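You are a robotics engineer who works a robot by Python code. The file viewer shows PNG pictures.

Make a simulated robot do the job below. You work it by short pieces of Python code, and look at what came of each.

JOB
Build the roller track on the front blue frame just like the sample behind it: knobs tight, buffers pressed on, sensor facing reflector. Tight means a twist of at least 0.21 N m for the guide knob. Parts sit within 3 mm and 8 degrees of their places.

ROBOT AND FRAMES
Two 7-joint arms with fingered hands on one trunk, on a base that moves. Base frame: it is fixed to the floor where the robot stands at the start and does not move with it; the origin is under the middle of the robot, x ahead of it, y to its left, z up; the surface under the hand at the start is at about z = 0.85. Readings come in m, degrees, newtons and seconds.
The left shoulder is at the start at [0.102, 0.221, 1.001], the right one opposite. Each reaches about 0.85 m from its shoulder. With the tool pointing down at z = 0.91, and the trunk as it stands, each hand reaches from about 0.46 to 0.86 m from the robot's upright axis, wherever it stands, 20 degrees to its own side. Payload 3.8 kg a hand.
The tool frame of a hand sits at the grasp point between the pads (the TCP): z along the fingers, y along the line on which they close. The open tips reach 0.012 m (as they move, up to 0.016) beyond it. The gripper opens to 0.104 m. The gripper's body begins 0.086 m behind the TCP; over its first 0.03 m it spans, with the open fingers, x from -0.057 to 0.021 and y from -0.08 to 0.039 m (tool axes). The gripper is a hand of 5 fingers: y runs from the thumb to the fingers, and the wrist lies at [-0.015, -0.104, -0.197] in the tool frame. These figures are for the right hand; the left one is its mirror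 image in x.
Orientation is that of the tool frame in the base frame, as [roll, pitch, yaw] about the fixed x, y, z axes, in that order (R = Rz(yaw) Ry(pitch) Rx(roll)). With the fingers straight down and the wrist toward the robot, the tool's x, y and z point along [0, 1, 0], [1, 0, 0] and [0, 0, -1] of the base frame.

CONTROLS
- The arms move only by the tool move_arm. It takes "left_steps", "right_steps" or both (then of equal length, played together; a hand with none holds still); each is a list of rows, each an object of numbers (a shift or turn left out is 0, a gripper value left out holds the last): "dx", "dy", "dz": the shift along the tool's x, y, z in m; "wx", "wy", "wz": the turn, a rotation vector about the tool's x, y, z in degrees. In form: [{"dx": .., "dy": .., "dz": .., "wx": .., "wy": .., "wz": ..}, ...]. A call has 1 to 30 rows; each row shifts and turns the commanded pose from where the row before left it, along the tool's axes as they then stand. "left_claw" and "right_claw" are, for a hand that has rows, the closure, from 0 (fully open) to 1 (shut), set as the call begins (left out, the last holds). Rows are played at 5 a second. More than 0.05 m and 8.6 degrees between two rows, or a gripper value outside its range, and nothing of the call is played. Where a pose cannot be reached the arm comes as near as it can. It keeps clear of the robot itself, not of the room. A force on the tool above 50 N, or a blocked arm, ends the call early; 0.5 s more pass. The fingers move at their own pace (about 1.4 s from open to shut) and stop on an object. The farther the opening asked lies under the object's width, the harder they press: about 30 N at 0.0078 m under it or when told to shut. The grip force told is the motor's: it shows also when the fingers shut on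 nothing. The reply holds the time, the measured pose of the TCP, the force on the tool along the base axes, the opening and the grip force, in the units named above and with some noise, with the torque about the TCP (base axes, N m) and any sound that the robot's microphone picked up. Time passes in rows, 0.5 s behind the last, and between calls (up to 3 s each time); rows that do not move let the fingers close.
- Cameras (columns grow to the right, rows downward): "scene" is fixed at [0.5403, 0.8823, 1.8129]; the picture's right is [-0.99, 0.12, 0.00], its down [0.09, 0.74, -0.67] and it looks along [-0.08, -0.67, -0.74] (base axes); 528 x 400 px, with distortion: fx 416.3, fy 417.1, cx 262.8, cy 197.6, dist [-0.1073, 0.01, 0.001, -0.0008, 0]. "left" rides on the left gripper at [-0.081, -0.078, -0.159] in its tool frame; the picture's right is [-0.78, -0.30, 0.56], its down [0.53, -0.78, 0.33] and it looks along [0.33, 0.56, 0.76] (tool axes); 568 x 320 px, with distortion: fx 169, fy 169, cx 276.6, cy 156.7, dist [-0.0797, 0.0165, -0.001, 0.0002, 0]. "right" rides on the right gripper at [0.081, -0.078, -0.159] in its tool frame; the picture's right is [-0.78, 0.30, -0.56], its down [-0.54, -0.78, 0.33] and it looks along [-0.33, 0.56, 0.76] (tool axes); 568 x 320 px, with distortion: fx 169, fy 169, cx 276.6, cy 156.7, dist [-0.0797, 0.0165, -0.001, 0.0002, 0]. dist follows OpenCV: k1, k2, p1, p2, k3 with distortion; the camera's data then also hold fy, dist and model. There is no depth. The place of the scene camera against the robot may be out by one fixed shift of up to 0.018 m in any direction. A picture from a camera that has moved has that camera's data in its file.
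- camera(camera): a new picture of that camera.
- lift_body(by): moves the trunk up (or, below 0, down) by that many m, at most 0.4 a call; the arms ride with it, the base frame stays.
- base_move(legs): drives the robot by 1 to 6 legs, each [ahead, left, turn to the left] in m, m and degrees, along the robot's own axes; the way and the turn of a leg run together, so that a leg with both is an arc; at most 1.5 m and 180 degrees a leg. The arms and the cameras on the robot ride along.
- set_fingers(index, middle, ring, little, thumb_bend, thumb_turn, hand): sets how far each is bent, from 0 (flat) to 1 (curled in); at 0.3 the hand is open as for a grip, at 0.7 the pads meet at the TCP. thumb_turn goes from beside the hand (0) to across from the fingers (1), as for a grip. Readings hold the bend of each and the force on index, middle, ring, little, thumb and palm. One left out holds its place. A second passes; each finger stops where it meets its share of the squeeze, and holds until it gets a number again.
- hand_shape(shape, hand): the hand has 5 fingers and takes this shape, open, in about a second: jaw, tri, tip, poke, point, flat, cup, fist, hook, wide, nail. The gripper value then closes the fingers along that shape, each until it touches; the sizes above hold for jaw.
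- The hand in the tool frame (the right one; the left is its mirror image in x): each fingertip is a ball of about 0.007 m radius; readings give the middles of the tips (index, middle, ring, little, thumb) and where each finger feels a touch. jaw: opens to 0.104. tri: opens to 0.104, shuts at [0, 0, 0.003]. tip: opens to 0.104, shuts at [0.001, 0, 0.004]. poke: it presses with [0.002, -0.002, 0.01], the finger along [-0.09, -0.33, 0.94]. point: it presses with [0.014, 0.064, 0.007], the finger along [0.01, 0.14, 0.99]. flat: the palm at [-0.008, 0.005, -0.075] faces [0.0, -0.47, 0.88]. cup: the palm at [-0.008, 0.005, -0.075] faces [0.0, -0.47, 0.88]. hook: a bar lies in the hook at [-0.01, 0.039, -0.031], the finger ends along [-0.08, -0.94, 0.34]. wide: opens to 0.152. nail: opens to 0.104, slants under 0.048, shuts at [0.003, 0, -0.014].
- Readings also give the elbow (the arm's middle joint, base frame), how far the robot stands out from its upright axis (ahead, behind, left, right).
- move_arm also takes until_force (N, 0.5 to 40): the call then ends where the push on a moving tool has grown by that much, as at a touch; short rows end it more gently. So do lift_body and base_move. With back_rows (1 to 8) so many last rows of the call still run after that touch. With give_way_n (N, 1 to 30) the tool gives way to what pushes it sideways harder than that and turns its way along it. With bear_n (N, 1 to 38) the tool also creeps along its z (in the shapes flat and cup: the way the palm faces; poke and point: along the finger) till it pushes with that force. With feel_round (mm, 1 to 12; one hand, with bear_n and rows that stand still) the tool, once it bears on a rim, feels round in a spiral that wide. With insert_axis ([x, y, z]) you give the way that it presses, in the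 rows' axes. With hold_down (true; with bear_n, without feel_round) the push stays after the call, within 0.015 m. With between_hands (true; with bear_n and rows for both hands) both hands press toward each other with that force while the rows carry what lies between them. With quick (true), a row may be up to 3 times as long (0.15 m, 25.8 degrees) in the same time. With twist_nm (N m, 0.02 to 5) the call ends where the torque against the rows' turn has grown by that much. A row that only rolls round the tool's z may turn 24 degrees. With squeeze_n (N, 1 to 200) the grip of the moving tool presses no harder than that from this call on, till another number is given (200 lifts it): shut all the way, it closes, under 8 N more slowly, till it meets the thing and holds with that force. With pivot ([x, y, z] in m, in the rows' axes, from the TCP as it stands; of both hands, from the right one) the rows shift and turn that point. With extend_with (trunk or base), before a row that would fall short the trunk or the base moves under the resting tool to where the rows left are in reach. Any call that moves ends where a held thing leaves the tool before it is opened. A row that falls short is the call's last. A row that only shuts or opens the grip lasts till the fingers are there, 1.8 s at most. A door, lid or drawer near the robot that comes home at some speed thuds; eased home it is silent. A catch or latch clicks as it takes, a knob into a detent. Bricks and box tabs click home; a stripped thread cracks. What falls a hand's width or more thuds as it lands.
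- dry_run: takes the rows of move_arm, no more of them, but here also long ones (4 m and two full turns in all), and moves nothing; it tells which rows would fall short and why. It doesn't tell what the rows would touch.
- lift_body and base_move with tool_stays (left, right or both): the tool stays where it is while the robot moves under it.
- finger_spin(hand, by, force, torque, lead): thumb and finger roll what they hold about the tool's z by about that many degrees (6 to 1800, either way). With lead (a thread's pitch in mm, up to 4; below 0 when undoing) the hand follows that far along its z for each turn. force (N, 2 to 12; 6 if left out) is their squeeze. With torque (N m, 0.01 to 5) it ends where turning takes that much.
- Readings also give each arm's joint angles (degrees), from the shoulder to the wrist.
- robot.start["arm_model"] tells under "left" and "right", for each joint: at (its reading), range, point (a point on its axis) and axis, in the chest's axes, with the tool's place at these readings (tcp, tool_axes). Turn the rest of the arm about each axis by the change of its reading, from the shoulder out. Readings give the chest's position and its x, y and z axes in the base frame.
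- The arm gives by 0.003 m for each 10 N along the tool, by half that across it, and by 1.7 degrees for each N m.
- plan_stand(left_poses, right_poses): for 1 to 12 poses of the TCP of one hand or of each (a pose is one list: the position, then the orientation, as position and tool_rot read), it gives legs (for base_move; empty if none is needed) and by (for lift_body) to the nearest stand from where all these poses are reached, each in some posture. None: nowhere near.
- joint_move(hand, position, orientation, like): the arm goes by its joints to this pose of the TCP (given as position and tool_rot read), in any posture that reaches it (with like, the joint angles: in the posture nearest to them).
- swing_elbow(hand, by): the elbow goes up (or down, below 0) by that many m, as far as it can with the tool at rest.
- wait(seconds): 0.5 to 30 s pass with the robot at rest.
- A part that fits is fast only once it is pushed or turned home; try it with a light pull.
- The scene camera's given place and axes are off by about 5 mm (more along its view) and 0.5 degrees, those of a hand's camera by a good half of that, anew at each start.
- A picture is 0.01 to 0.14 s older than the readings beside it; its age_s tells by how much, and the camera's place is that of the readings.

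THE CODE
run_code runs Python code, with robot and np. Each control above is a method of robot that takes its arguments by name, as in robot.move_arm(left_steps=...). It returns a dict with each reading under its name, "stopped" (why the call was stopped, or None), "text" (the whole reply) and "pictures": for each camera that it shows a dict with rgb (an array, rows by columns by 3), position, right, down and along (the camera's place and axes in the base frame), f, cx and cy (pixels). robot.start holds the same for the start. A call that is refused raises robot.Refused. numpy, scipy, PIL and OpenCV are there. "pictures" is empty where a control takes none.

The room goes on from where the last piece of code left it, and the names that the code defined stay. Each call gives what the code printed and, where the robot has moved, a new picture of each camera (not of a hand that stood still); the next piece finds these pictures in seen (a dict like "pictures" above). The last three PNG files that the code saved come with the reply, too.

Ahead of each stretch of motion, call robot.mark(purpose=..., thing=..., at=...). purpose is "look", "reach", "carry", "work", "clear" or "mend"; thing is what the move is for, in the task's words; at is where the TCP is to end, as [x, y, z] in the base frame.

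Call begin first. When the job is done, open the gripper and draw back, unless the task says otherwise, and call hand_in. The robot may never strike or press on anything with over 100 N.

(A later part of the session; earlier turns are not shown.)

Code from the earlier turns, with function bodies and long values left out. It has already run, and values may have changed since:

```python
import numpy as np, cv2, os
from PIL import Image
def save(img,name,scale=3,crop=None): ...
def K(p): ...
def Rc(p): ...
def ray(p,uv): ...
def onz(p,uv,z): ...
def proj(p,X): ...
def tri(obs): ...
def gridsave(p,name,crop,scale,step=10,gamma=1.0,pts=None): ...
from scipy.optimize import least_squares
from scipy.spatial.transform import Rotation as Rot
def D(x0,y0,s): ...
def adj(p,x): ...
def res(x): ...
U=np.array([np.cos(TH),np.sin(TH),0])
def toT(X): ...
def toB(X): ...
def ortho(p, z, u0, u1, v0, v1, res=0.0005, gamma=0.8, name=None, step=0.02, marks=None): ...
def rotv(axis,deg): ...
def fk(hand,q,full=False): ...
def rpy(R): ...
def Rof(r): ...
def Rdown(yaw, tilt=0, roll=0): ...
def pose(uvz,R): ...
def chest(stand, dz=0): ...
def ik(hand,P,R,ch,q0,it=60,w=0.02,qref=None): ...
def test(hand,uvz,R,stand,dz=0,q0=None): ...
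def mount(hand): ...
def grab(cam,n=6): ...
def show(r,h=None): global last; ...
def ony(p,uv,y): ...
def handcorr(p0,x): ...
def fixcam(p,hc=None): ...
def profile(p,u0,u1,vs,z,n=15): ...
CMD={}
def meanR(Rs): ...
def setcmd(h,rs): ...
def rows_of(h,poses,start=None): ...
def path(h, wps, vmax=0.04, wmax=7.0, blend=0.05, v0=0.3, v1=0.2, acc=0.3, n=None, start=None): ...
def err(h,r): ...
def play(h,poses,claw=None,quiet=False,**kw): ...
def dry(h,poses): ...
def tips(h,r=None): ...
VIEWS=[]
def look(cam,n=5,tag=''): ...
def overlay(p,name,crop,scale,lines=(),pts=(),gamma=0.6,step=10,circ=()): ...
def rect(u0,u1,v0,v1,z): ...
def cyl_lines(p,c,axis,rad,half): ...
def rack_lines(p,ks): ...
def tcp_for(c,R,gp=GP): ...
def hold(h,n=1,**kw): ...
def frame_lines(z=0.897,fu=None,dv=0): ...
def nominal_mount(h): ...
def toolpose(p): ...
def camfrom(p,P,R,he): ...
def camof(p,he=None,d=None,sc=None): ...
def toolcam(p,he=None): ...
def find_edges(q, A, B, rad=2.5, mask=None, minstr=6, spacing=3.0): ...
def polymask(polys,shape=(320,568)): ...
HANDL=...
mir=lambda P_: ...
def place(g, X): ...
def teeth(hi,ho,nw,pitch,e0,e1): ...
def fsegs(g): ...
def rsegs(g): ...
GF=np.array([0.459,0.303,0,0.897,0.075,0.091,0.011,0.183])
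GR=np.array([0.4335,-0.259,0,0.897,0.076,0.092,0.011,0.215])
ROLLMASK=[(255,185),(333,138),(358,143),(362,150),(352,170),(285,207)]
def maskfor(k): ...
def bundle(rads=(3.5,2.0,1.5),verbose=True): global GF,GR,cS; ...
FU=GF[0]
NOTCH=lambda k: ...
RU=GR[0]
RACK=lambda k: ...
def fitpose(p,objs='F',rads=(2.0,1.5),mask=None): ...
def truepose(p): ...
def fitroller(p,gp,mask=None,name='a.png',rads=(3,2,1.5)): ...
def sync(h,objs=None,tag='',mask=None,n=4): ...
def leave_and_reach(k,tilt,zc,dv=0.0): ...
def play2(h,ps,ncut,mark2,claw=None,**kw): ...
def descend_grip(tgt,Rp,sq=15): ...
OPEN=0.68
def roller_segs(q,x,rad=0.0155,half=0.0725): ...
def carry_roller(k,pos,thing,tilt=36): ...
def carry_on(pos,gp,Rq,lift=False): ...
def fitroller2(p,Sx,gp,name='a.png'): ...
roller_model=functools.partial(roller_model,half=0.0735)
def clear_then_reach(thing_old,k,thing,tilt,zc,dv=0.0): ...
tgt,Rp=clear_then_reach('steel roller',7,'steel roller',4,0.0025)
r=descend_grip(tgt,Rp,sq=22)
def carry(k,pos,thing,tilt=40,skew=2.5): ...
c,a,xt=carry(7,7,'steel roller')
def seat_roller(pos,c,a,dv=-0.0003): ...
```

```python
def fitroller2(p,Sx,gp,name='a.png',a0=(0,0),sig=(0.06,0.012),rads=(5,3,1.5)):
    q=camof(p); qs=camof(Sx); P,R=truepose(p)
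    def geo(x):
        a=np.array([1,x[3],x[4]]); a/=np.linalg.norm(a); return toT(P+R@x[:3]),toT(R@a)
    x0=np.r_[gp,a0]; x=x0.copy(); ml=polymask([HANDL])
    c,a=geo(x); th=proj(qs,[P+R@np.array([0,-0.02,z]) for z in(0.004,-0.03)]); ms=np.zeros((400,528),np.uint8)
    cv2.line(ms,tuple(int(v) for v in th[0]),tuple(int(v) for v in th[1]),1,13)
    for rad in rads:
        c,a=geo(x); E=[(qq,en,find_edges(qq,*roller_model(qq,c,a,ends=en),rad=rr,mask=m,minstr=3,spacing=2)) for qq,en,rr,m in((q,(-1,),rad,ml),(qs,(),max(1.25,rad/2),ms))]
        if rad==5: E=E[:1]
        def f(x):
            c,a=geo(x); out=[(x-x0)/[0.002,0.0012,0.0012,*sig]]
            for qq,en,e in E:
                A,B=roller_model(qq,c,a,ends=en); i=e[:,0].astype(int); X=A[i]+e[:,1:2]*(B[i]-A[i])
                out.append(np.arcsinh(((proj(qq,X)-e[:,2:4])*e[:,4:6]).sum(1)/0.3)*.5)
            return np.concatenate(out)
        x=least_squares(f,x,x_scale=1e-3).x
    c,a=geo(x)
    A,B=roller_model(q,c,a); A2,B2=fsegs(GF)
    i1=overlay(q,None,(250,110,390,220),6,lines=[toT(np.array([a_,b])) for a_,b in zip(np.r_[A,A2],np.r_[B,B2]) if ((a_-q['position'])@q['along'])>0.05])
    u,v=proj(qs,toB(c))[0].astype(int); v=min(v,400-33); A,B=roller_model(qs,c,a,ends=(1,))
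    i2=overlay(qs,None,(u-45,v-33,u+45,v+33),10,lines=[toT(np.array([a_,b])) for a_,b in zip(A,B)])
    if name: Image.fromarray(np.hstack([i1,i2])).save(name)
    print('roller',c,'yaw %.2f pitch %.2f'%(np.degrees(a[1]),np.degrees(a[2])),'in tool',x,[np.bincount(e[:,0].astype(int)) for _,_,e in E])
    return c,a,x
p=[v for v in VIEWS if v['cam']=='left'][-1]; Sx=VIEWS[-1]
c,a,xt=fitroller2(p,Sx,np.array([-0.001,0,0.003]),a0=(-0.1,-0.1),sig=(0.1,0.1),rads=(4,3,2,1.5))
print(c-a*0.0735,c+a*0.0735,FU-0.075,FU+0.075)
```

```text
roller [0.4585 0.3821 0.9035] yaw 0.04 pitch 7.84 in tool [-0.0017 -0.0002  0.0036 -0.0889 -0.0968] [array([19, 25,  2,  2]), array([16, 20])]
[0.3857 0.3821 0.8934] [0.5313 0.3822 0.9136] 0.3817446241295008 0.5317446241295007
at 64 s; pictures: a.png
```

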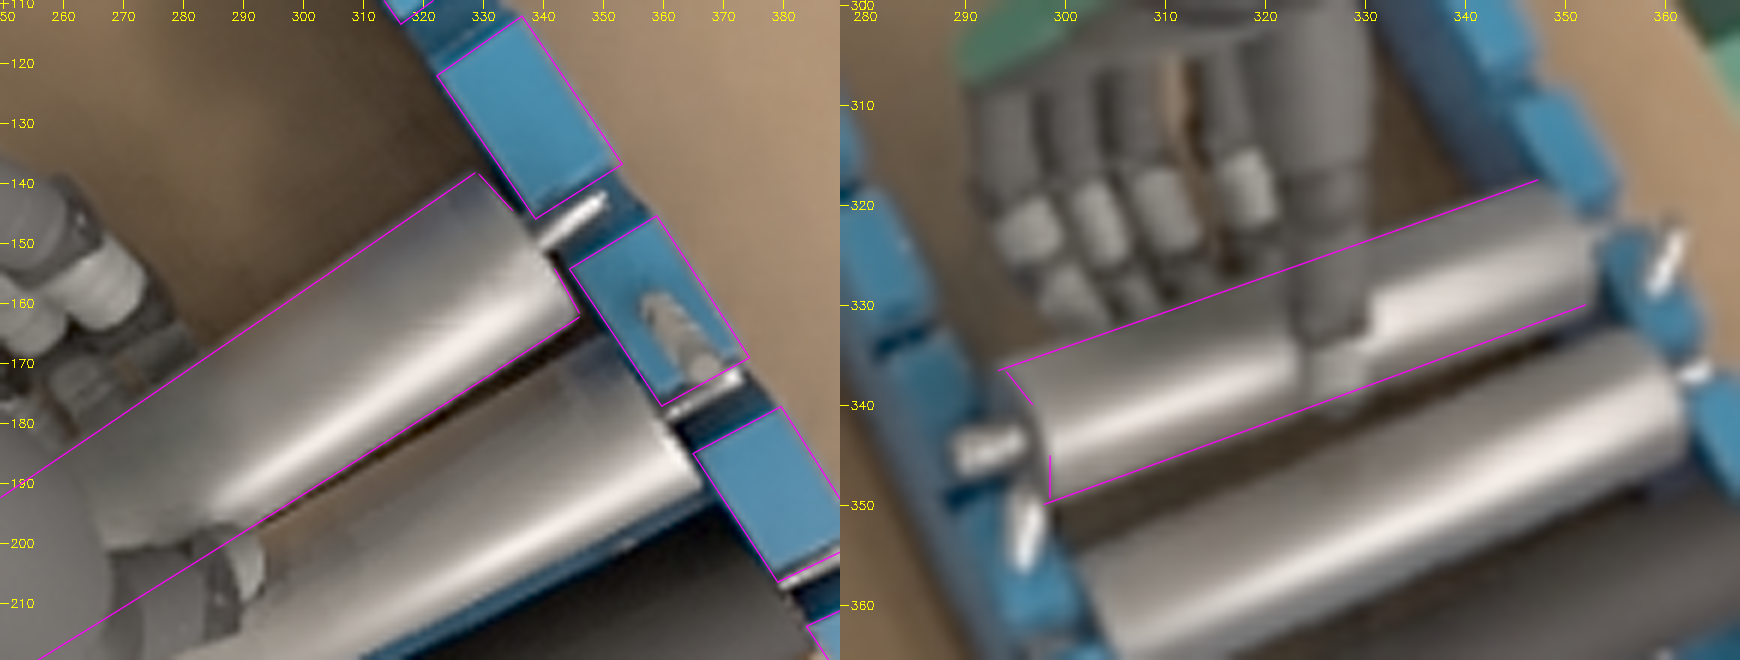

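```python
P,R=CMD['left']; ne=c-a*0.0735; g=R.T@(toB(ne)-P); ax=np.cross(toB(a),U)
ps=[]
for f,z in ((0,0.8938),(0,0.8938),(0.2,0.8935),(0.45,0.893),(0.7,0.8925),(0.9,0.892),(1.0,0.8912)):
    Rn=Rot.from_rotvec(ax*f).as_matrix()@R; ps.append((toB(tcp_for([0.3828,0.3824,z],Rn,g)),Rn))
robot.mark(purpose='mend',thing='steel roller',at=list(ps[-1][0]))
r=play('left',ps,until_force=7)
p=sync('left','F','seat7b',mask=polymask([HANDL,ROLLMASK])); Sx=look('scene',4)
c,a,xt=fitroller2(p,Sx,xt[:3],a0=xt[3:],sig=(0.1,0.1),rads=(4,3,2,1.5))
```

```text
t 66.0 stopped: None
left uvz [0.4581 0.3791 0.894 ] F [ 0.6 -1.5 -0.7] T [-0.   -0.08  0.08] w 0.0225 gf 21.8 ff [13.4, 5.8, 2.0, 0.1, 20.1, 0.1] q [95.7, 101.4, -94.7, 116.9, 88.5, -91.6, -59.3] elb [0.205 0.476 1.148]
 rows 7 err mm [-0.3 -0.9  0.4] deg [0.09 0.04 0.22]
left_touch: [[-0.0067, 0.0157, 0.0038], [0.0102, 0.015, 0.0033], [0.028, 0.0131, -0.0001], -, [0.0016, -0.0158, 0.0025]] |left joints allow a turn about the tool's z of: [50.0, -80.0]
 sync mm [-0.3  0.1  0.8] deg [-0.05  0.04  0.18]
roller [0.4551 0.3823 0.892 ] yaw 0.25 pitch -2.10 in tool [-0.0026  0.0001  0.0035 -0.0662 -0.0678] [array([19, 25,  1,  2]), array([20, 20])]
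at 66 s; pictures: scene, left, a.png
```

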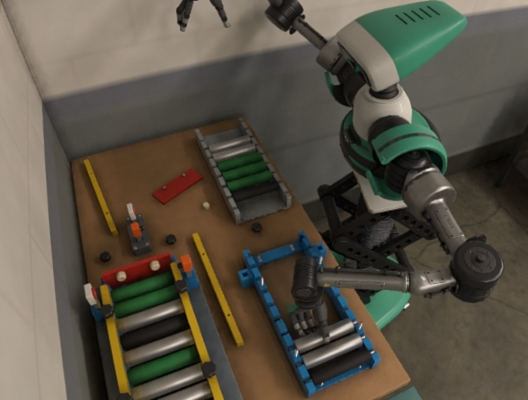

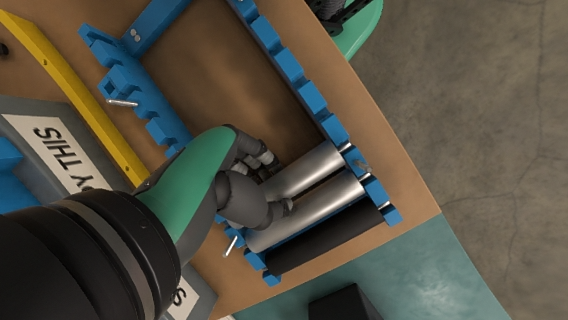

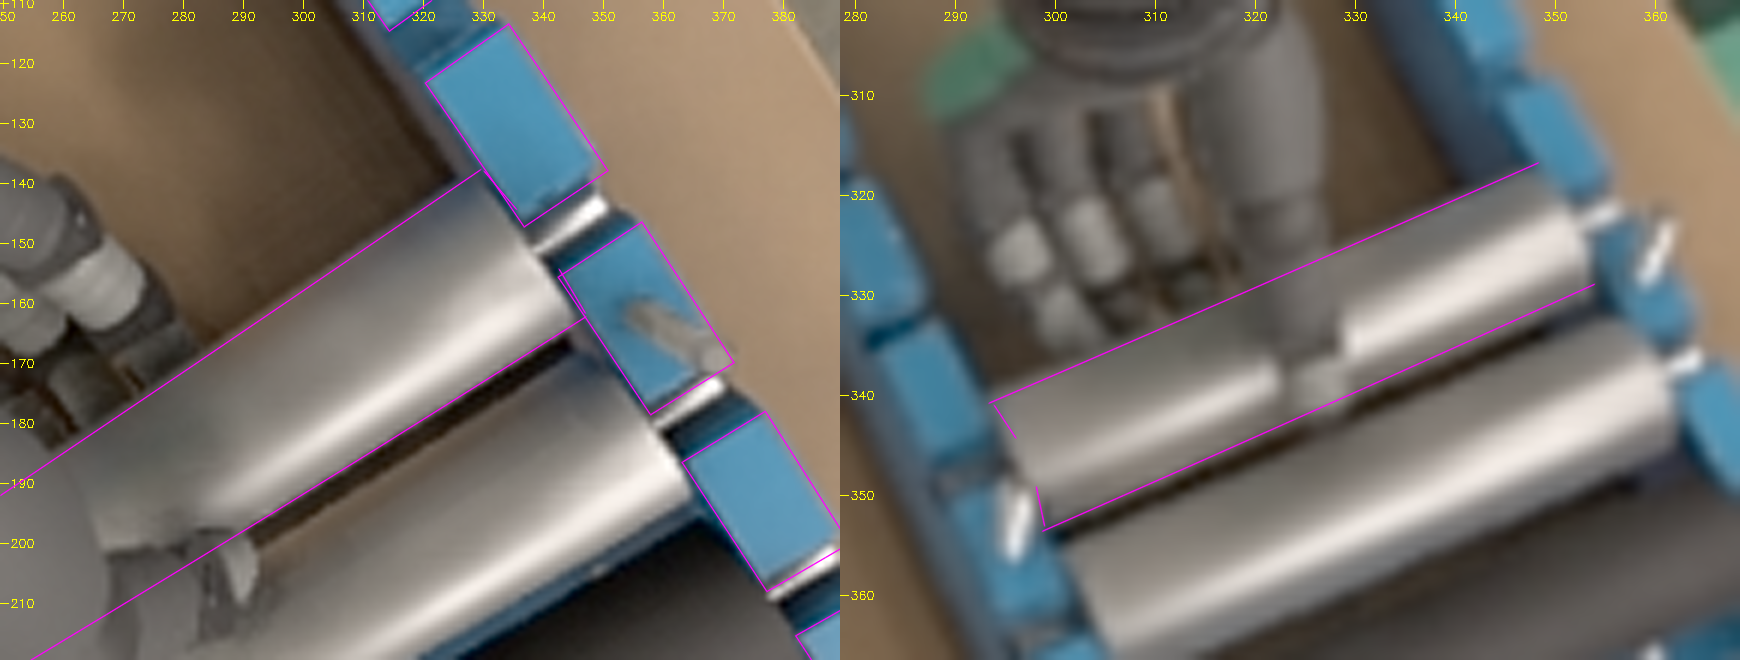

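```python
OPEN=0.695
tgt,Rp=clear_then_reach('steel roller',2,'green roller',-9,0.0045)
P1=toT(CMD['left'][0])
r=robot.wait(seconds=0.5); show(r,'left'); p=sync('left','R','hoverG1b'); print(toT(CMD['left'][0]),tgt+[0,0,0.03],r['left_fingertips'])
q=camof(p); A,B=rsegs(GR)
overlay(q,'a.png',(220,100,400,290),6,lines=sum([cyl_lines(q,[RU,RACK(k),0.8915],[1,0,0],0.0155,0.073) for k in(1,2,3)],[]))
```

```text
left joints allow a turn about the tool's z of: [40.0, -70.0]
t 71.8 stopped: None
left uvz [ 0.4298 -0.1627  0.9247] F [ 0.3 -0.2  0.4] T [-0.02 -0.03  0.  ] w 0.0311 gf 0.0 ff [0.0, 0.0, 0.0, 0.0, 0.1, 0.0] q [92.2, 43.6, -91.7, 119.8, 82.2, -41.3, 2.3] elb [0.424 0.297 1.123]
 rows 16 err mm [-1.2  0.2 -1.4] deg [ 0.2  0.4 -0.1]
left joints allow a turn about the tool's z of: [180.0, -150.0]
 sync mm [-1.2 -0.2 -1.8] deg [ 0.19  0.42 -0.15]
t 72.3 stopped: None
left uvz [ 0.43   -0.1625  0.9244] F [ 0.4 -0.6  1. ] T [-0.   -0.01  0.  ] w 0.0311 gf 0.1 ff [0.0, 0.0, 0.0, 0.0, 0.0, 0.0] q [92.2, 43.7, -91.7, 119.8, 82.2, -41.3, 2.3] elb [0.424 0.297 1.123]
 sync mm [ 0.1  0.1 -0.2] deg [ 0.   -0.03  0.01]
[ 0.43   -0.1629  0.9241] [ 0.431  -0.1628  0.9261] [[-0.0063, 0.0224, 0.0043], [0.0122, 0.0229, 0.0044], [0.0265, 0.023, -0.0004], [0.0435, 0.0254, -0.0129], [0.0001, -0.0238, 0.0028]]
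at 72 s; pictures: scene, left, a.png
```

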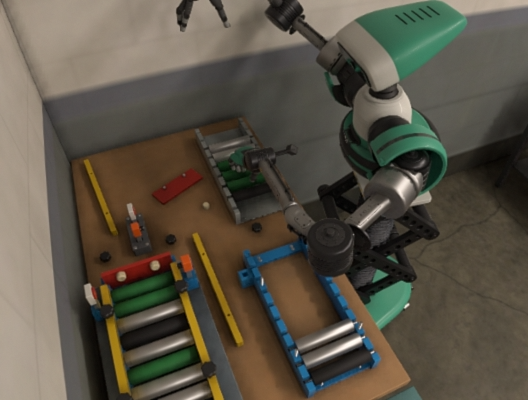

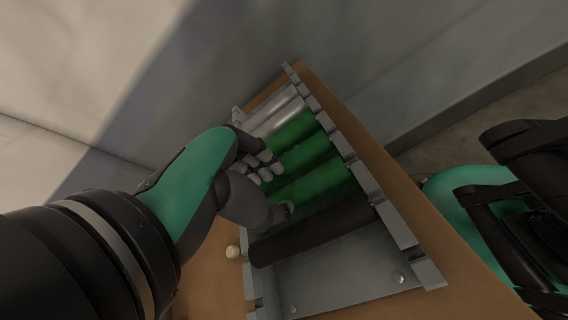

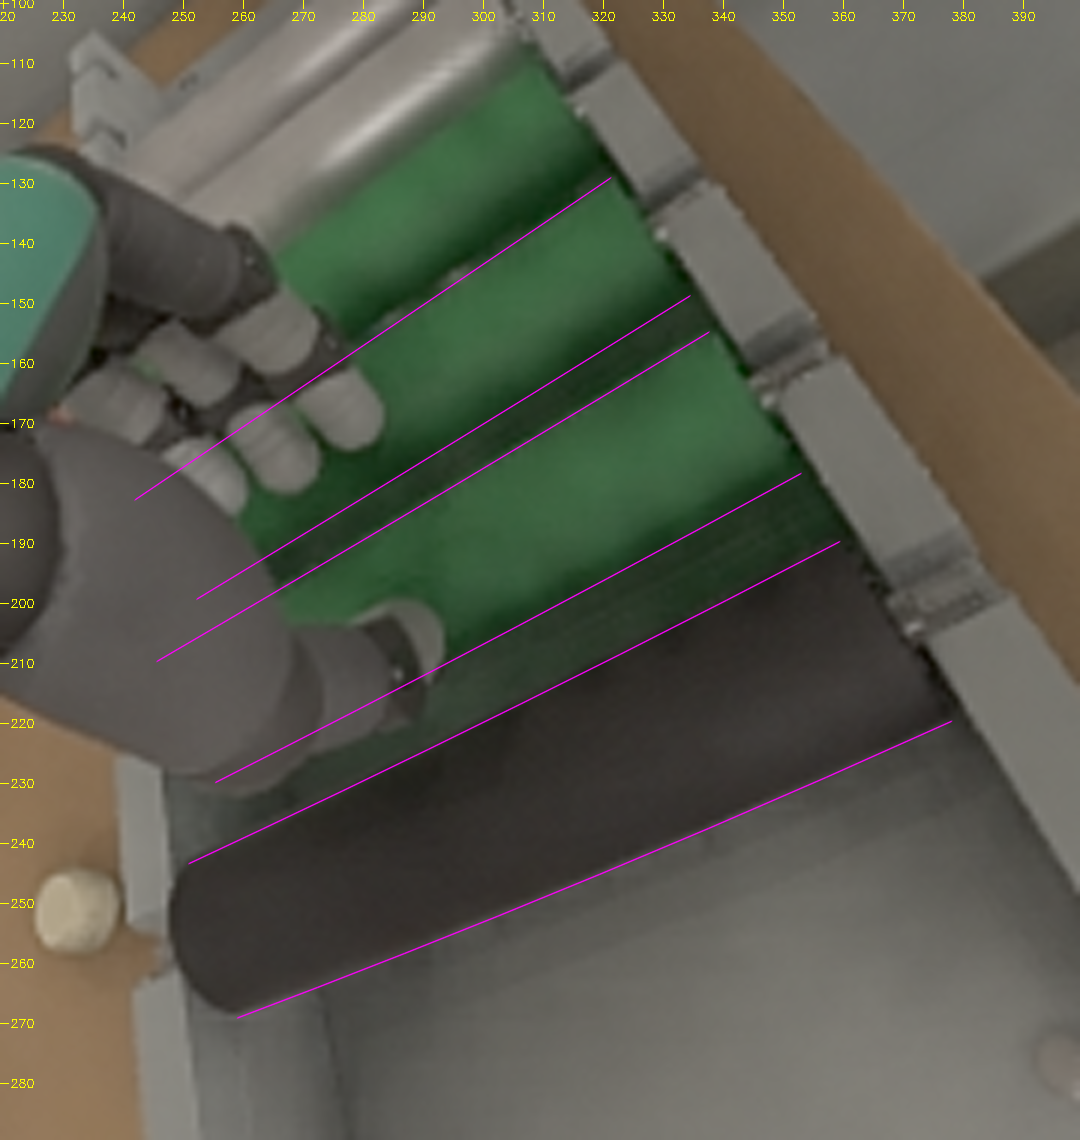

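```python
def descend_grip(tgt,Rp,sq=22,uf=6):
    r=play('left',path('left',[(tgt+[0,0,0.018],Rp),(tgt,Rp)],vmax=0.008,blend=0.006,v0=0.8,v1=0.4),until_force=uf)
    print('short by mm',(toT(r['left_position'])-tgt).round(4)*1000)
    if toT(r['left_position'])[2]-tgt[2]>0.003: return r
    CMD['left']=(CMD['left'][0],Rp)
    r=hold('left',1,claw=1.0,squeeze_n=sq); return r
r=descend_grip(tgt,Rp,sq=20); print(r['left_fingertips'])
```

```text
t 74.0 stopped: None
left uvz [ 0.4305 -0.1637  0.8983] F [ 1.1 -0.7  5. ] T [ 0.05 -0.01  0.05] w 0.0309 gf 0.2 ff [0.0, 1.9, 0.0, 0.0, 6.1, 0.0] q [89.3, 43.4, -93.3, 118.9, 78.2, -38.9, 2.1] elb [0.425 0.297 1.111]
 rows 5 err mm [-0.5 -0.8  2.2] deg [-0.1  0.  -0.2]
left_touch: [-, [0.0118, 0.0378, 0.0004], -, -, [0.0, -0.0296, -0.0044]] |left joints allow a turn about the tool's z of: [180.0, -150.0]
short by mm [-0.5 -0.8  2.2]
t 75.1 stopped: None
left uvz [ 0.431  -0.1617  0.8969] F [1.5 1.3 4.4] T [-0.05 -0.09 -0.03] w 0.0236 gf 20.5 ff [9.8, 5.5, 3.4, 0.0, 18.8, 0.0] q [89.3, 43.5, -93.4, 118.9, 78.2, -38.8, 1.9] elb [0.425 0.297 1.111]
 rows 1 err mm [0.  1.2 0.8] deg [-0.1 -0.1 -0.3]
left_mean force: [0.21, -0.47, 3.72] |left_touch: [[-0.0072, 0.0149, 0.0035], [0.0111, 0.0157, 0.0039], [0.0282, 0.0136, 0.0035], -, [0.0, -0.0158, 0.0039]] |right_mean force: [0.03, 0.18, 0.06] |left joints allow a turn about the tool's z of: [180.0, -150.0]
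[[-0.007, 0.0182, 0.0036], [0.0108, 0.0192, 0.0043], [0.0282, 0.018, -0.0006], [0.0422, 0.0165, -0.0128], [0.0002, -0.0207, 0.0027]]
at 75 s; pictures: scene, left
```

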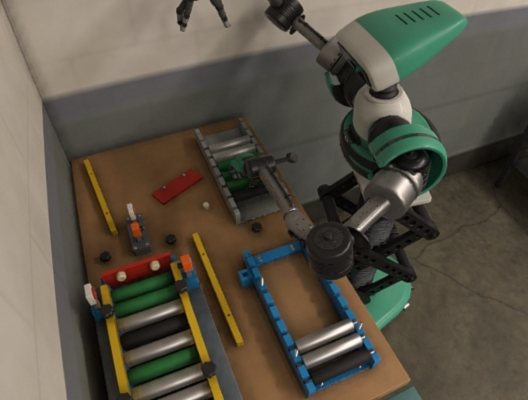

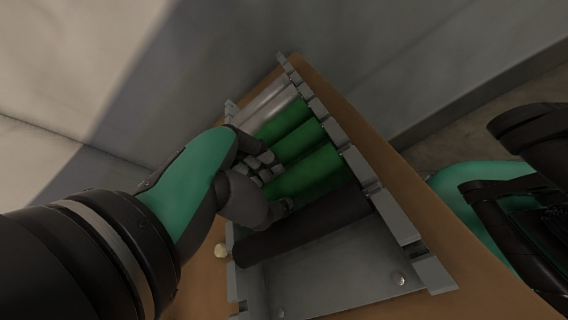

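```python
def carry(k,pos,thing,tilt=40,skew=0.0):
    P0,R0=CMD['left']
    p=look('left',3,'grip%d'%k); p['mask']=polymask([HANDL,ROLLMASK]); fitpose(p,'R'); Pt,Rt=truepose(p)
    gp=Rt.T@(toB([RU,RACK(k),0.8915])-Pt); print(' gp',gp,'true-cmd',(toT(Pt-P0)*1000).round(1)); gp[2]=0.5*gp[2]+0.5*0.0037
    Rq=Rdown(-90,tilt)@rotv([0,0,1],skew); R=R0
    robot.mark(purpose='carry',thing=thing,at=list(toB(tcp_for([FU,NOTCH(pos),0.892],Rq,gp))))
    P=toT(P0); end=tcp_for([FU+0.001,NOTCH(pos)-0.0005,0.928],Rq,gp)
    ps=path('left',[(P+[0,0,0.014],R)],vmax=0.006,v0=0.5,v1=1.0)
    ps+=path('left',[([P[0],P[1],0.98],R),([end[0],end[1],0.985],Rq),(end,Rq)],vmax=0.047,blend=0.045,start=ps[-1],v0=0.3,v1=0.15,acc=0.25)
    t=dry('left',ps); print(len(ps),t.split('\n')[0]); assert t.startswith('every')
    r=play('left',ps); assert not r['stopped']
    p=sync('left','F','hover%d'%pos,mask=polymask([HANDL,ROLLMASK])); Sx=look('scene',4)
    print('target',FU,NOTCH(pos))
    return fitroller2(p,Sx,gp,sig=(0.06,0.025))
def align_roller(pos,c,a,xt,zs=(0.924,0.92,0.9165)):
    P,R=CMD['left']; g=R.T@(toB(c)-P)
    ax=np.cross(toB(a),U); Rn=Rot.from_rotvec(ax).as_matrix()@R
    ps=[(toB(tcp_for([FU,NOTCH(pos)-0.0003,z],Rn,g)),Rn) for z in zs]
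    r=play('left',ps,quiet=True); assert not r['stopped']
    p=sync('left','F','low%d'%pos,mask=polymask([HANDL,ROLLMASK])); Sx=look('scene',4)
    return fitroller2(p,Sx,xt[:3],a0=xt[3:],sig=(0.02,0.015),rads=(3,1.5))
def seat_roller(pos,c,a,xt,dv=-0.0003):
    P,R=CMD['left']; g=R.T@(toB(c)-P)
    ax=np.cross(toB(a),U)*0.5; Rn=Rot.from_rotvec(ax).as_matrix()@R
    tu=c[0]+0.7*(FU-c[0]); tv=c[1]+0.7*(NOTCH(pos)+dv-c[1])
    ps=[(toB(tcp_for([tu,tv,z],Rn,g)),Rn) for z in (0.9145,0.911,0.906,0.901,0.896,0.893,0.891)]
    r=play('left',ps,until_force=5)
    if r['stopped']: p=sync('left','F','seat%d'%pos,mask=polymask([HANDL,ROLLMASK]))
    else: p=look('left',4,'seat%d'%pos); p['mask']=polymask([HANDL,ROLLMASK]); fitpose(p,'F')
    Sx=look('scene',4)
    return fitroller2(p,Sx,g,a0=xt[3:],sig=(0.04,0.04),rads=(3,2,1.5),name='b.png')
c,a,xt=carry(2,6,'green roller')
```

```text
gp [-0.0004  0.0006  0.0067] true-cmd [0.3 1.9 1.9]
20 every row is in reach
t 79.8 stopped: None
left uvz [0.4578 0.3394 0.9314] F [ 0.2 -0.5 -2.2] T [-0.01 -0.03 -0.01] w 0.0222 gf 19.9 ff [10.4, 5.9, 2.2, 0.1, 17.0, 0.0] q [94.5, 103.2, -85.7, 126.9, 88.6, -91.8, -50.7] elb [0.198 0.474 1.153]
 rows 20 err mm [-0.3 -0.1 -1. ] deg [ 0.  -0.2  0.3]
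left_touch: [[-0.0067, 0.0151, 0.0047], [0.0108, 0.0136, 0.0055], [0.0272, 0.0121, 0.0018], -, [0.0004, -0.0145, 0.004]] |left joints allow a turn about the tool's z of: [50.0, -40.0]
 sync mm [-0.3  0.6 -0.3] deg [-0.  -0.2  0.2]
target 0.4567446241295008 0.3429476314859388
roller [0.4551 0.3465 0.9256] yaw 2.27 pitch 0.82 in tool [-0.0027 -0.0007  0.0091 -0.0345  0.0149] [array([19, 25,  2,  2]), array([19, 23])]
at 80 s; pictures: scene, left, a.png
```

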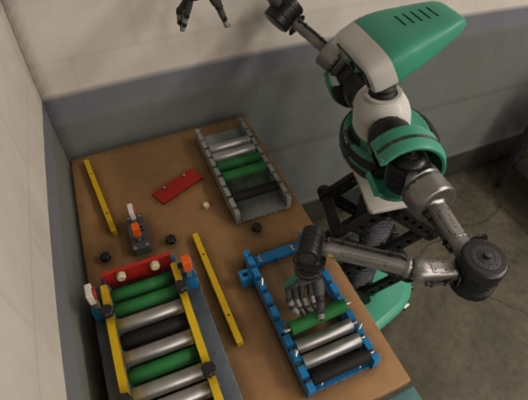

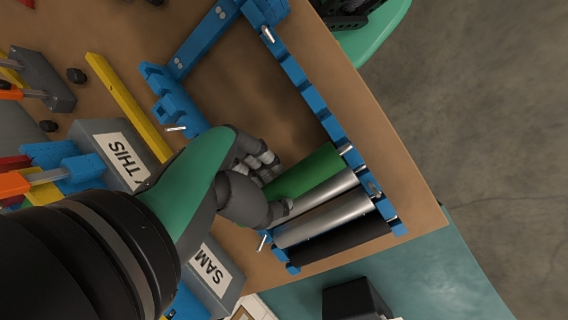

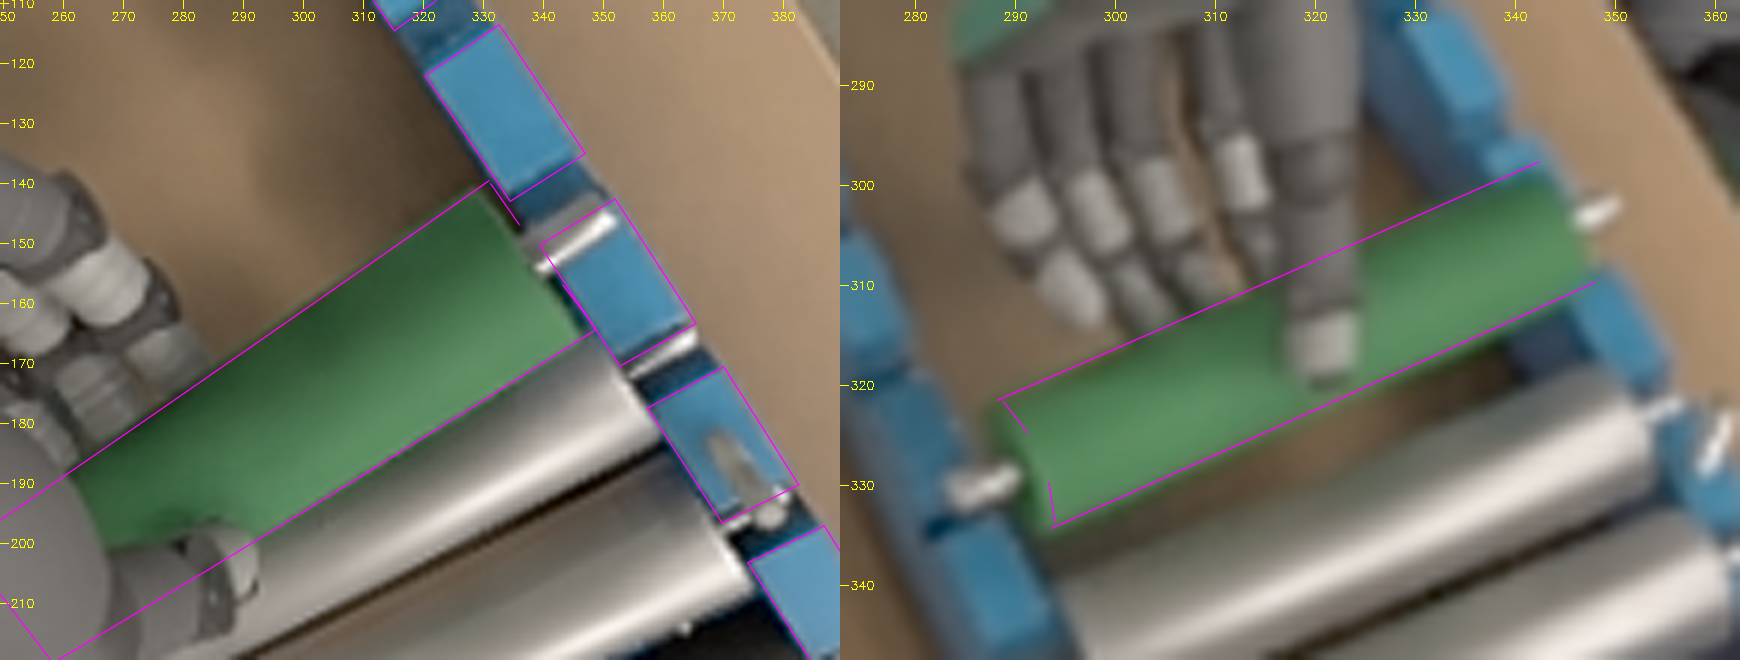

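```python
def near_end(p,c,a):
    q=camof(p); cam=toT(q['position'])-c; d=cam-a*(cam@a); d/=np.linalg.norm(d); n=np.cross(a,d); out=[]
    s=np.arange(0.064,0.082,0.0002)
    for side in(-1,1):
        pr=[]
        for t in np.radians([35,45,55,62]):
            X=c-s[:,None]*a+0.0155*(np.cos(t)*d+side*np.sin(t)*n); uv=proj(q,toB(X)).astype(np.float32)
            pr.append(cv2.remap(q['f32'],uv[None,:,0],uv[None,:,1],cv2.INTER_CUBIC)[0])
        pr=np.mean(pr,0); g=np.linalg.norm(pr[4:]-pr[:-4],axis=1); ss=s[2:-2]
        pk=[(round(ss[i],4),round(float(g[i]),1)) for i in range(1,len(g)-1) if g[i]>g[i-1] and g[i]>=g[i+1] and g[i]>3]
        out.append(pk)
    return out
p=[v for v in VIEWS if v['cam']=='left'][-1]
print(near_end(p,c,a))
for v in VIEWS:
    if v['tag'] in('hover7','hover8','seat8','seat7b'):
        P_,R_=truepose(v); xx={'hover7':[-0.0011,-0.0001,0.0032,-0.0002,-0.0003],'hover8':[-0.0009,-0.0003,0.0037,-0.0606,0.0145],'seat8':[0.0001,-0.0001,0.0038,-0.0722,0.0119],'seat7b':[-0.0026,0.0001,0.0035,-0.0662,-0.0678]}[v['tag']]
        aa=np.array([1,xx[3],xx[4]]); cc=toT(P_+R_@xx[:3]); print(v['tag'],cc,near_end(v,cc,toT(R_@aa/np.linalg.norm(aa))))
```

```text
[[(np.float64(0.0694), 6.7), (np.float64(0.0712), 51.9), (np.float64(0.0736), 55.4), (np.float64(0.08), 4.3), (np.float64(0.0806), 4.7)], [(np.float64(0.0704), 12.0), (np.float64(0.0718), 27.1), (np.float64(0.0744), 55.8), (np.float64(0.0786), 5.4), (np.float64(0.0802), 6.4)]]
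hover8 [ 0.4288 -0.4194  0.9789] [[(np.float64(0.0732), 5.0), (np.float64(0.075), 43.2), (np.float64(0.0766), 11.7), (np.float64(0.0778), 6.6), (np.float64(0.079), 3.6), (np.float64(0.0802), 4.0)], []]
hover8 [0.454  0.423  0.9178] [[(np.float64(0.0666), 5.8), (np.float64(0.071), 11.8), (np.float64(0.0724), 109.5), (np.float64(0.0774), 3.2)], [(np.float64(0.0668), 4.4), (np.float64(0.0734), 20.6), (np.float64(0.0748), 10.1), (np.float64(0.0784), 29.6)]]
seat8 [0.4571 0.4221 0.8916] [[(np.float64(0.066), 4.7), (np.float64(0.0678), 4.0), (np.float64(0.0692), 4.1), (np.float64(0.0716), 7.9), (np.float64(0.0736), 147.2), (np.float64(0.0754), 74.0), (np.float64(0.0778), 6.8), (np.float64(0.0802), 5.0)], [(np.float64(0.074), 24.1), (np.float64(0.0754), 55.6), (np.float64(0.0772), 7.8), (np.float64(0.0812), 17.6)]]
hover7 [0.4527 0.3845 0.9173] [[(np.float64(0.0646), 4.3), (np.float64(0.0672), 5.0), (np.float64(0.0714), 6.4), (np.float64(0.0732), 103.5), (np.float64(0.0752), 11.3), (np.float64(0.0766), 18.9), (np.float64(0.0778), 23.5), (np.float64(0.08), 7.8)], [(np.float64(0.0722), 6.2), (np.float64(0.0738), 32.9), (np.float64(0.0762), 7.0), (np.float64(0.0794), 4.2)]]
seat7b [0.4551 0.3822 0.892 ] [[(np.float64(0.0652), 7.0), (np.float64(0.0674), 5.8), (np.float64(0.0686), 4.4), (np.float64(0.07), 6.4), (np.float64(0.0716), 106.7), (np.float64(0.0732), 45.2), (np.float64(0.0764), 4.6), (np.float64(0.0784), 4.0), (np.float64(0.0804), 5.0)], [(np.float64(0.0702), 4.6), (np.float64(0.072), 28.8), (np.float64(0.0736), 61.6)]]
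at 80 s; pictures: none, as the robot has not moved
```

```python
_fit2=fitroller2
def fitroller2(p,Sx,gp,**kw):
    c,a,x=_fit2(p,Sx,gp,**kw); pk=near_end(p,c,a)
    s=[next((s_ for s_,g in side if g>18),None) for side in pk]; s=[v for v in s if v is not None]
    if s:
        ds=0.0735-(np.mean(s) if np.ptp(s)<0.0012 else min(s)); c=c+a*ds; x[0]+=ds
    print(' ends',s,'centre',c,'off mm',((c[:2]-[FU,NOTCH(round((c[1]-GF[1])/0.04)+5)])*1000).round(1)); return c,a,x
c=c+a*0.002; xt[0]+=0.002
c,a,xt=align_roller(6,c,a,xt)
def ok(c,a,pos): return abs(c[0]-FU)<0.0025 and abs(c[1]-NOTCH(pos))<0.0025 and abs(a[1])<0.02 and abs(a[2])<0.035
if ok(c,a,6): c,a,xt=seat_roller(6,c,a,xt)
```

```text
left_touch: [[-0.0077, 0.0154, 0.0041], [0.0101, 0.0149, 0.0047], [0.0266, 0.0123, 0.0018], -, [0.0003, -0.0155, 0.004]] |left joints allow a turn about the tool's z of: [50.0, -40.0]
 sync mm [-0.5  1.9  2.9] deg [ 0.   -0.48  0.97]
roller [0.4547 0.3441 0.9201] yaw 0.39 pitch 1.15 in tool [-0.0021 -0.0008  0.0082 -0.0343 -0.0006] [array([19, 25,  2,  2]), array([19, 23])]
 ends [np.float64(0.072), np.float64(0.0708)] centre [0.4568 0.3441 0.9202] off mm [0.1 1.1]
t 82.8 stopped: stopped in row 7 (left hand): the force on the tool changed by as much as was asked; the commanded pose now lies on the row's line, as far along as the tool got
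left uvz [0.457  0.3344 0.8968] F [ 0.9 -0.  -1.9] T [-0.04 -0.03  0.02] w 0.0223 gf 20.1 ff [10.9, 5.3, 2.0, 0.0, 17.1, 0.0] q [90.6, 101.8, -88.6, 126.4, 86.2, -86.8, -52.1] elb [0.203 0.479 1.15 ]
 rows 7 err mm [ 0.3 -2.8  0.1] deg [-0.27  0.5  -1.01]
left_touch: [[-0.0068, 0.0154, 0.0052], [0.0094, 0.0137, 0.005], [0.0265, 0.0121, 0.0025], -, [0.0005, -0.0158, 0.0032]] |left joints allow a turn about the tool's z of: [60.0, -40.0] |stopped in row 7 (left hand): the force on the tool changed by as much as was asked; the commanded pose now lies on the row's line, as far along as the tool got
 sync mm [-0.4  0.6  0.4] deg [-0.04 -0.07 -0.  ]
roller [0.4552 0.3418 0.8905] yaw -0.15 pitch -0.33 in tool [-0.0015 -0.0009  0.0096 -0.0378  0.0134] [array([18, 25,  2,  2]), array([19, 22])]
 ends [np.float64(0.0722), np.float64(0.0734)] centre [0.4565 0.3418 0.8905] off mm [-0.2 -1.2]
at 83 s; pictures: scene, left, a.png, b.png
```

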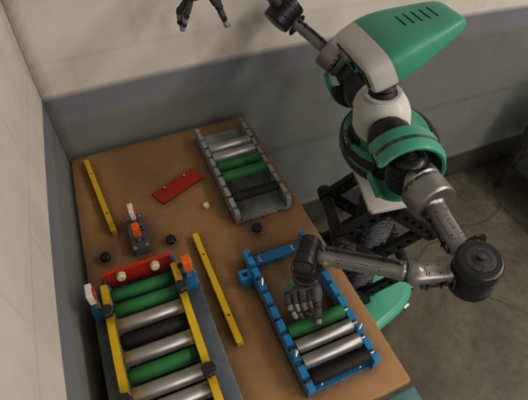

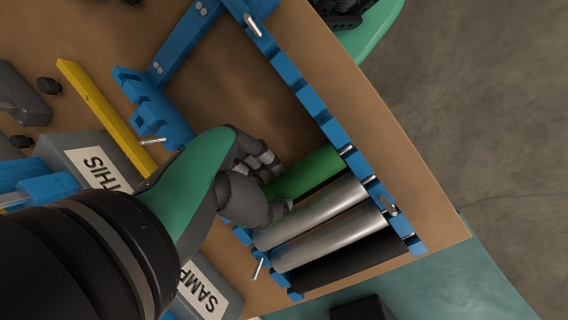

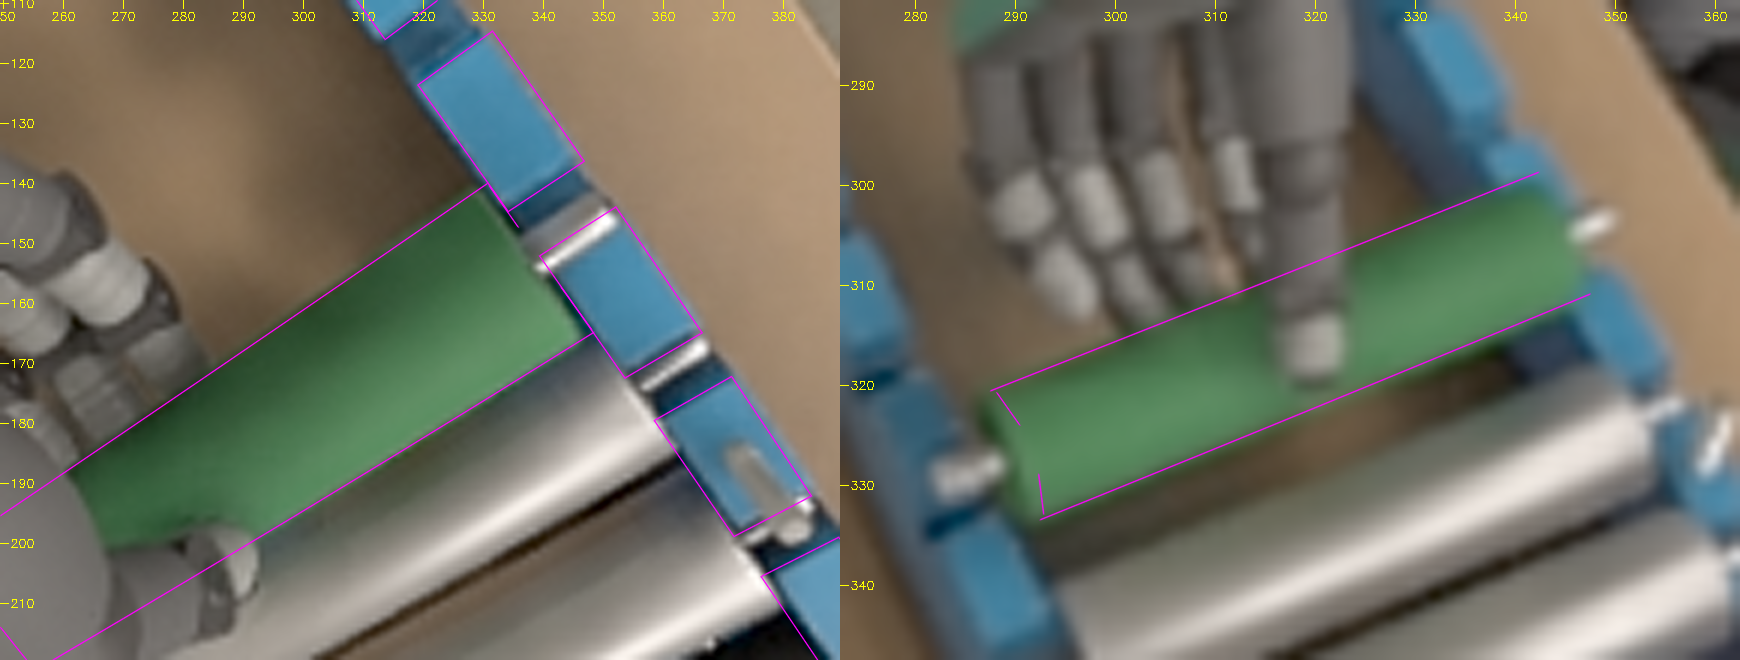

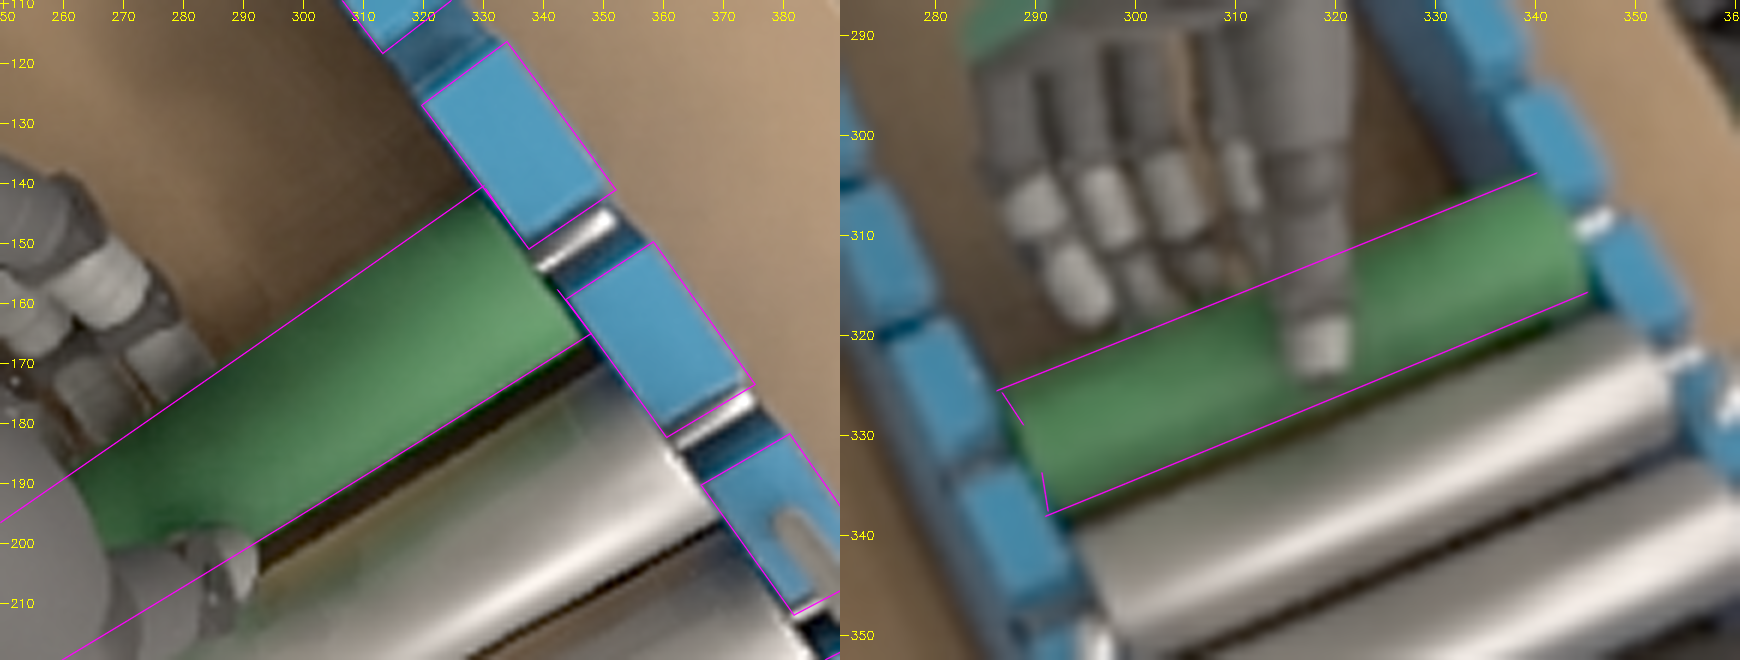

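```python
def play(h,poses,claw=None,quiet=False,**kw):
    assert len(poses)<=30,len(poses)
    a={h+'_steps':rows_of(h,poses)}
    if claw is not None: a[h+'_claw']=claw
    st0=CMD[h]; r=robot.move_arm(**a,**kw); global last; last=r
    CMD[h]=poses[-1]; M=np.array(r[h+'_position'])
    if r['stopped'] and "row's line" in r['stopped']:
        pp=[st0]+list(poses); best=None
        for (p0,R0),(p1,R1) in zip(pp[:-1],pp[1:]):
            d=p1-p0; t=np.clip((M-p0)@d/max(d@d,1e-12),0,1); X=p0+t*d; e=np.linalg.norm(X-M)
            if best is None or e<best[0]: best=(e,X,R0@Rot.from_rotvec(t*Rot.from_matrix(R0.T@R1).as_rotvec()).as_matrix())
        CMD[h]=best[1:]
    elif r['stopped'] or 'give_way_n' in kw or 'feel_round' in kw: setcmd(h,[r])
    elif 'bear_n' in kw:
        P,R=CMD[h]; ax=R@np.array(kw.get('insert_axis',[0,0,1.])); ax/=np.linalg.norm(ax); CMD[h]=(P+ax*((M-P)@ax),R)
    e=err(h,r)
    if not quiet: show(r,h); print(' rows',len(poses),'err mm',e[0].round(1),'deg',e[1].round(2))
    extra=[l for l in r['text'].split('\n') if l.split(':')[0] not in robot.start and 'joints allow' not in l and not l.startswith('stopped')]
    if extra: print(' |'.join(extra))
    return r
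def sync(h,objs=None,tag='',mask=None,n=4,alpha=0.5):
    p=look(h,n,tag)
    if mask is not None: p['mask']=mask
    if objs: fitpose(p,objs)
    P,R=truepose(p); P0,R0=CMD[h]; w=Rot.from_matrix(R@R0.T).as_rotvec()
    print(' true-cmd mm',(toT(P-P0)*1000).round(1),'deg',toT(np.degrees(w)).round(2))
    CMD[h]=(P0+alpha*(P-P0),Rot.from_rotvec(alpha*w).as_matrix()@R0); return p
def seat_roller(pos,xt,dv=-0.0003):
    P,R=CMD['left']; g=np.array(xt[:3]); a=np.array([1,xt[3],xt[4]]); a=R@a/np.linalg.norm(a)
    Rn=Rot.from_rotvec(np.cross(a,U)).as_matrix()@R; z0=toT(P+R@g)[2]
    zs=list(np.linspace(z0,0.897,7)[1:])+[0.893,0.891]
    ps=[(toB(tcp_for([FU,NOTCH(pos)+dv,z],Rn,g)),Rn) for z in zs]
    r=play('left',ps,until_force=5)
    p=sync('left','F','seat%d'%pos,mask=polymask([HANDL,ROLLMASK]),alpha=0); Sx=look('scene',4)
    return fitroller2(p,Sx,g,a0=xt[3:],sig=(0.04,0.04),rads=(3,2,1.5),name='b.png')
tgt,Rp=clear_then_reach('green roller',6,'steel roller',6,0.0025)
r=descend_grip(tgt,Rp,sq=22); print(r['left_fingertips'])
```

```text
t 89.2 stopped: None
left uvz [ 0.4265 -0.3564  0.9211] F [-0.9  0.5  0.2] T [-0.02  0.01  0.  ] w 0.0308 gf 0.0 ff [0.0, 0.0, 0.0, 0.0, 0.1, 0.0] q [92.8, -5.5, -87.9, 69.6, 84.5, -59.9, 0.3] elb [0.417 0.057 1.127]
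 rows 19 err mm [-4.5 -0.6 -2.8] deg [ 0.3  0.3 -0.1]
 true-cmd mm [-2.7 -0.1 -2.2] deg [ 0.25  0.19 -0.22]
t 90.8 stopped: None
left uvz [ 0.4301 -0.3541  0.8911] F [-0.1  0.9  0.4] T [-0.02 -0.03  0.  ] w 0.031 gf 0.0 ff [0.0, 0.1, 0.1, 0.0, 0.5, 0.0] q [89.8, -5.9, -89.4, 68.2, 82.7, -57.6, -0.8] elb [0.418 0.054 1.112]
 rows 5 err mm [-0.9  1.7 -2.8] deg [ 0.3  0.3 -0.1]
left_touch: [-, -, -, -, [0.0001, -0.017, 0.0026]]
short by mm [-0.9  1.7 -2.8]
t 92.0 stopped: None
left uvz [ 0.4298 -0.3544  0.8913] F [ 0.   0.8 -0.5] T [ 0.03  0.02 -0.09] w 0.0226 gf 22.2 ff [11.7, 5.6, 3.6, 0.0, 20.8, 0.0] q [89.8, -5.9, -89.4, 68.2, 82.7, -57.6, -1.0] elb [0.418 0.054 1.112]
 rows 1 err mm [-1.2  1.4 -2.6] deg [ 0.2  0.2 -0.3]
left_mean force: [-0.55, -0.51, 0.1] |left_touch: [[-0.0061, 0.0145, 0.0038], [0.0105, 0.0141, 0.0041], [0.0277, 0.0142, -0.0003], -, [0.0, -0.0167, 0.0027]] |right_mean force: [-0.13, -0.15, -0.2]
[[-0.0055, 0.0192, 0.0043], [0.0111, 0.0191, 0.0042], [0.0276, 0.0199, -0.0003], [0.0435, 0.0152, -0.0129], [0.0004, -0.0224, 0.0026]]
at 92 s; pictures: scene, left
```

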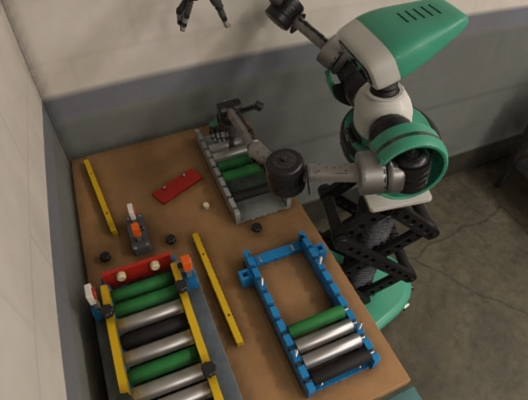

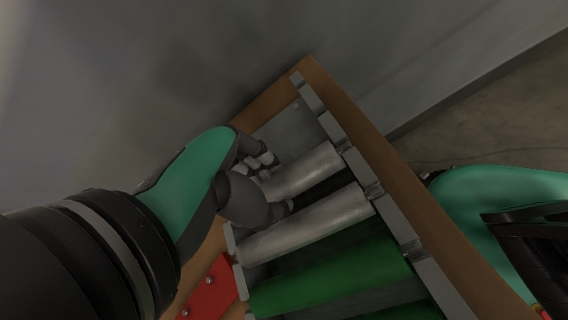

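```python
def carry(k,pos,thing,tilt=40,skew=1.0,alpha=0.0):
    p=sync('left','R','grip%d'%k,mask=polymask([HANDL,ROLLMASK]),alpha=alpha); Pt,Rt=truepose(p); P0,R0=CMD['left']
    gp=Rt.T@(toB([RU,RACK(k),0.8915])-Pt); print(' gp',gp); gp[2]+=0.001
    Rq=Rdown(-90,tilt)@rotv([0,0,1],skew); R=R0
    robot.mark(purpose='carry',thing=thing,at=list(toB(tcp_for([FU,NOTCH(pos),0.892],Rq,gp))))
    P=toT(P0); end=tcp_for([FU,NOTCH(pos)-0.0005,0.93],Rq,gp)
    ps=path('left',[(P+[0,0,0.014],R)],vmax=0.006,v0=0.5,v1=1.0)
    ps+=path('left',[([P[0],P[1],0.98],R),([end[0],end[1],0.99],Rq),(end,Rq)],vmax=0.047,blend=0.04,start=ps[-1],v0=0.3,v1=0.15,acc=0.25)
    t=dry('left',ps); print(len(ps),t.split('\n')[0]); assert t.startswith('every')
    r=play('left',ps); assert not r['stopped']
    p=sync('left','F','hover%d'%pos,mask=polymask([HANDL,ROLLMASK]),alpha=0.7); Sx=look('scene',4)
    print('target',FU,NOTCH(pos))
    return fitroller2(p,Sx,gp,sig=(0.06,0.025))
c,a,xt=carry(6,5,'steel roller',tilt=43,alpha=0.5)
```

```text
true-cmd mm [-0.2  0.7 -2. ] deg [ 0.19  0.22 -0.37]
 gp [ 0.0002 -0.0005  0.0004]
24 every row is in reach
t 97.3 stopped: None
left uvz [0.4538 0.3004 0.9297] F [ 0.7 -0.3 -2.1] T [-0.07  0.02  0.01] w 0.0214 gf 21.4 ff [13.1, 6.4, 3.8, 0.0, 21.9, 0.1] q [91.7, 95.7, -85.6, 129.2, 86.0, -93.5, -41.6] elb [0.234 0.47  1.157]
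 rows 24 err mm [-2.7 -0.7 -1. ] deg [0.11 0.12 0.33]
left_touch: [[-0.006, 0.0149, 0.0033], [0.0114, 0.0137, 0.0043], [0.0273, 0.0139, 0.0003], -, [0.0008, -0.0168, 0.0031]]
 true-cmd mm [-2.3  0.2 -0.5] deg [0.1  0.09 0.35]
target 0.4567446241295008 0.30294763148593884
roller [0.4542 0.3028 0.9305] yaw 0.97 pitch -1.25 in tool [-0.0001 -0.0013  0.0008 -0.0115  0.0221] [array([17, 23,  3,  2]), array([18, 10])]
 ends [np.float64(0.0734), np.float64(0.0736)] centre [0.4542 0.3028 0.9305] off mm [-2.5 -0.2]
at 97 s; pictures: scene, left, a.png
```

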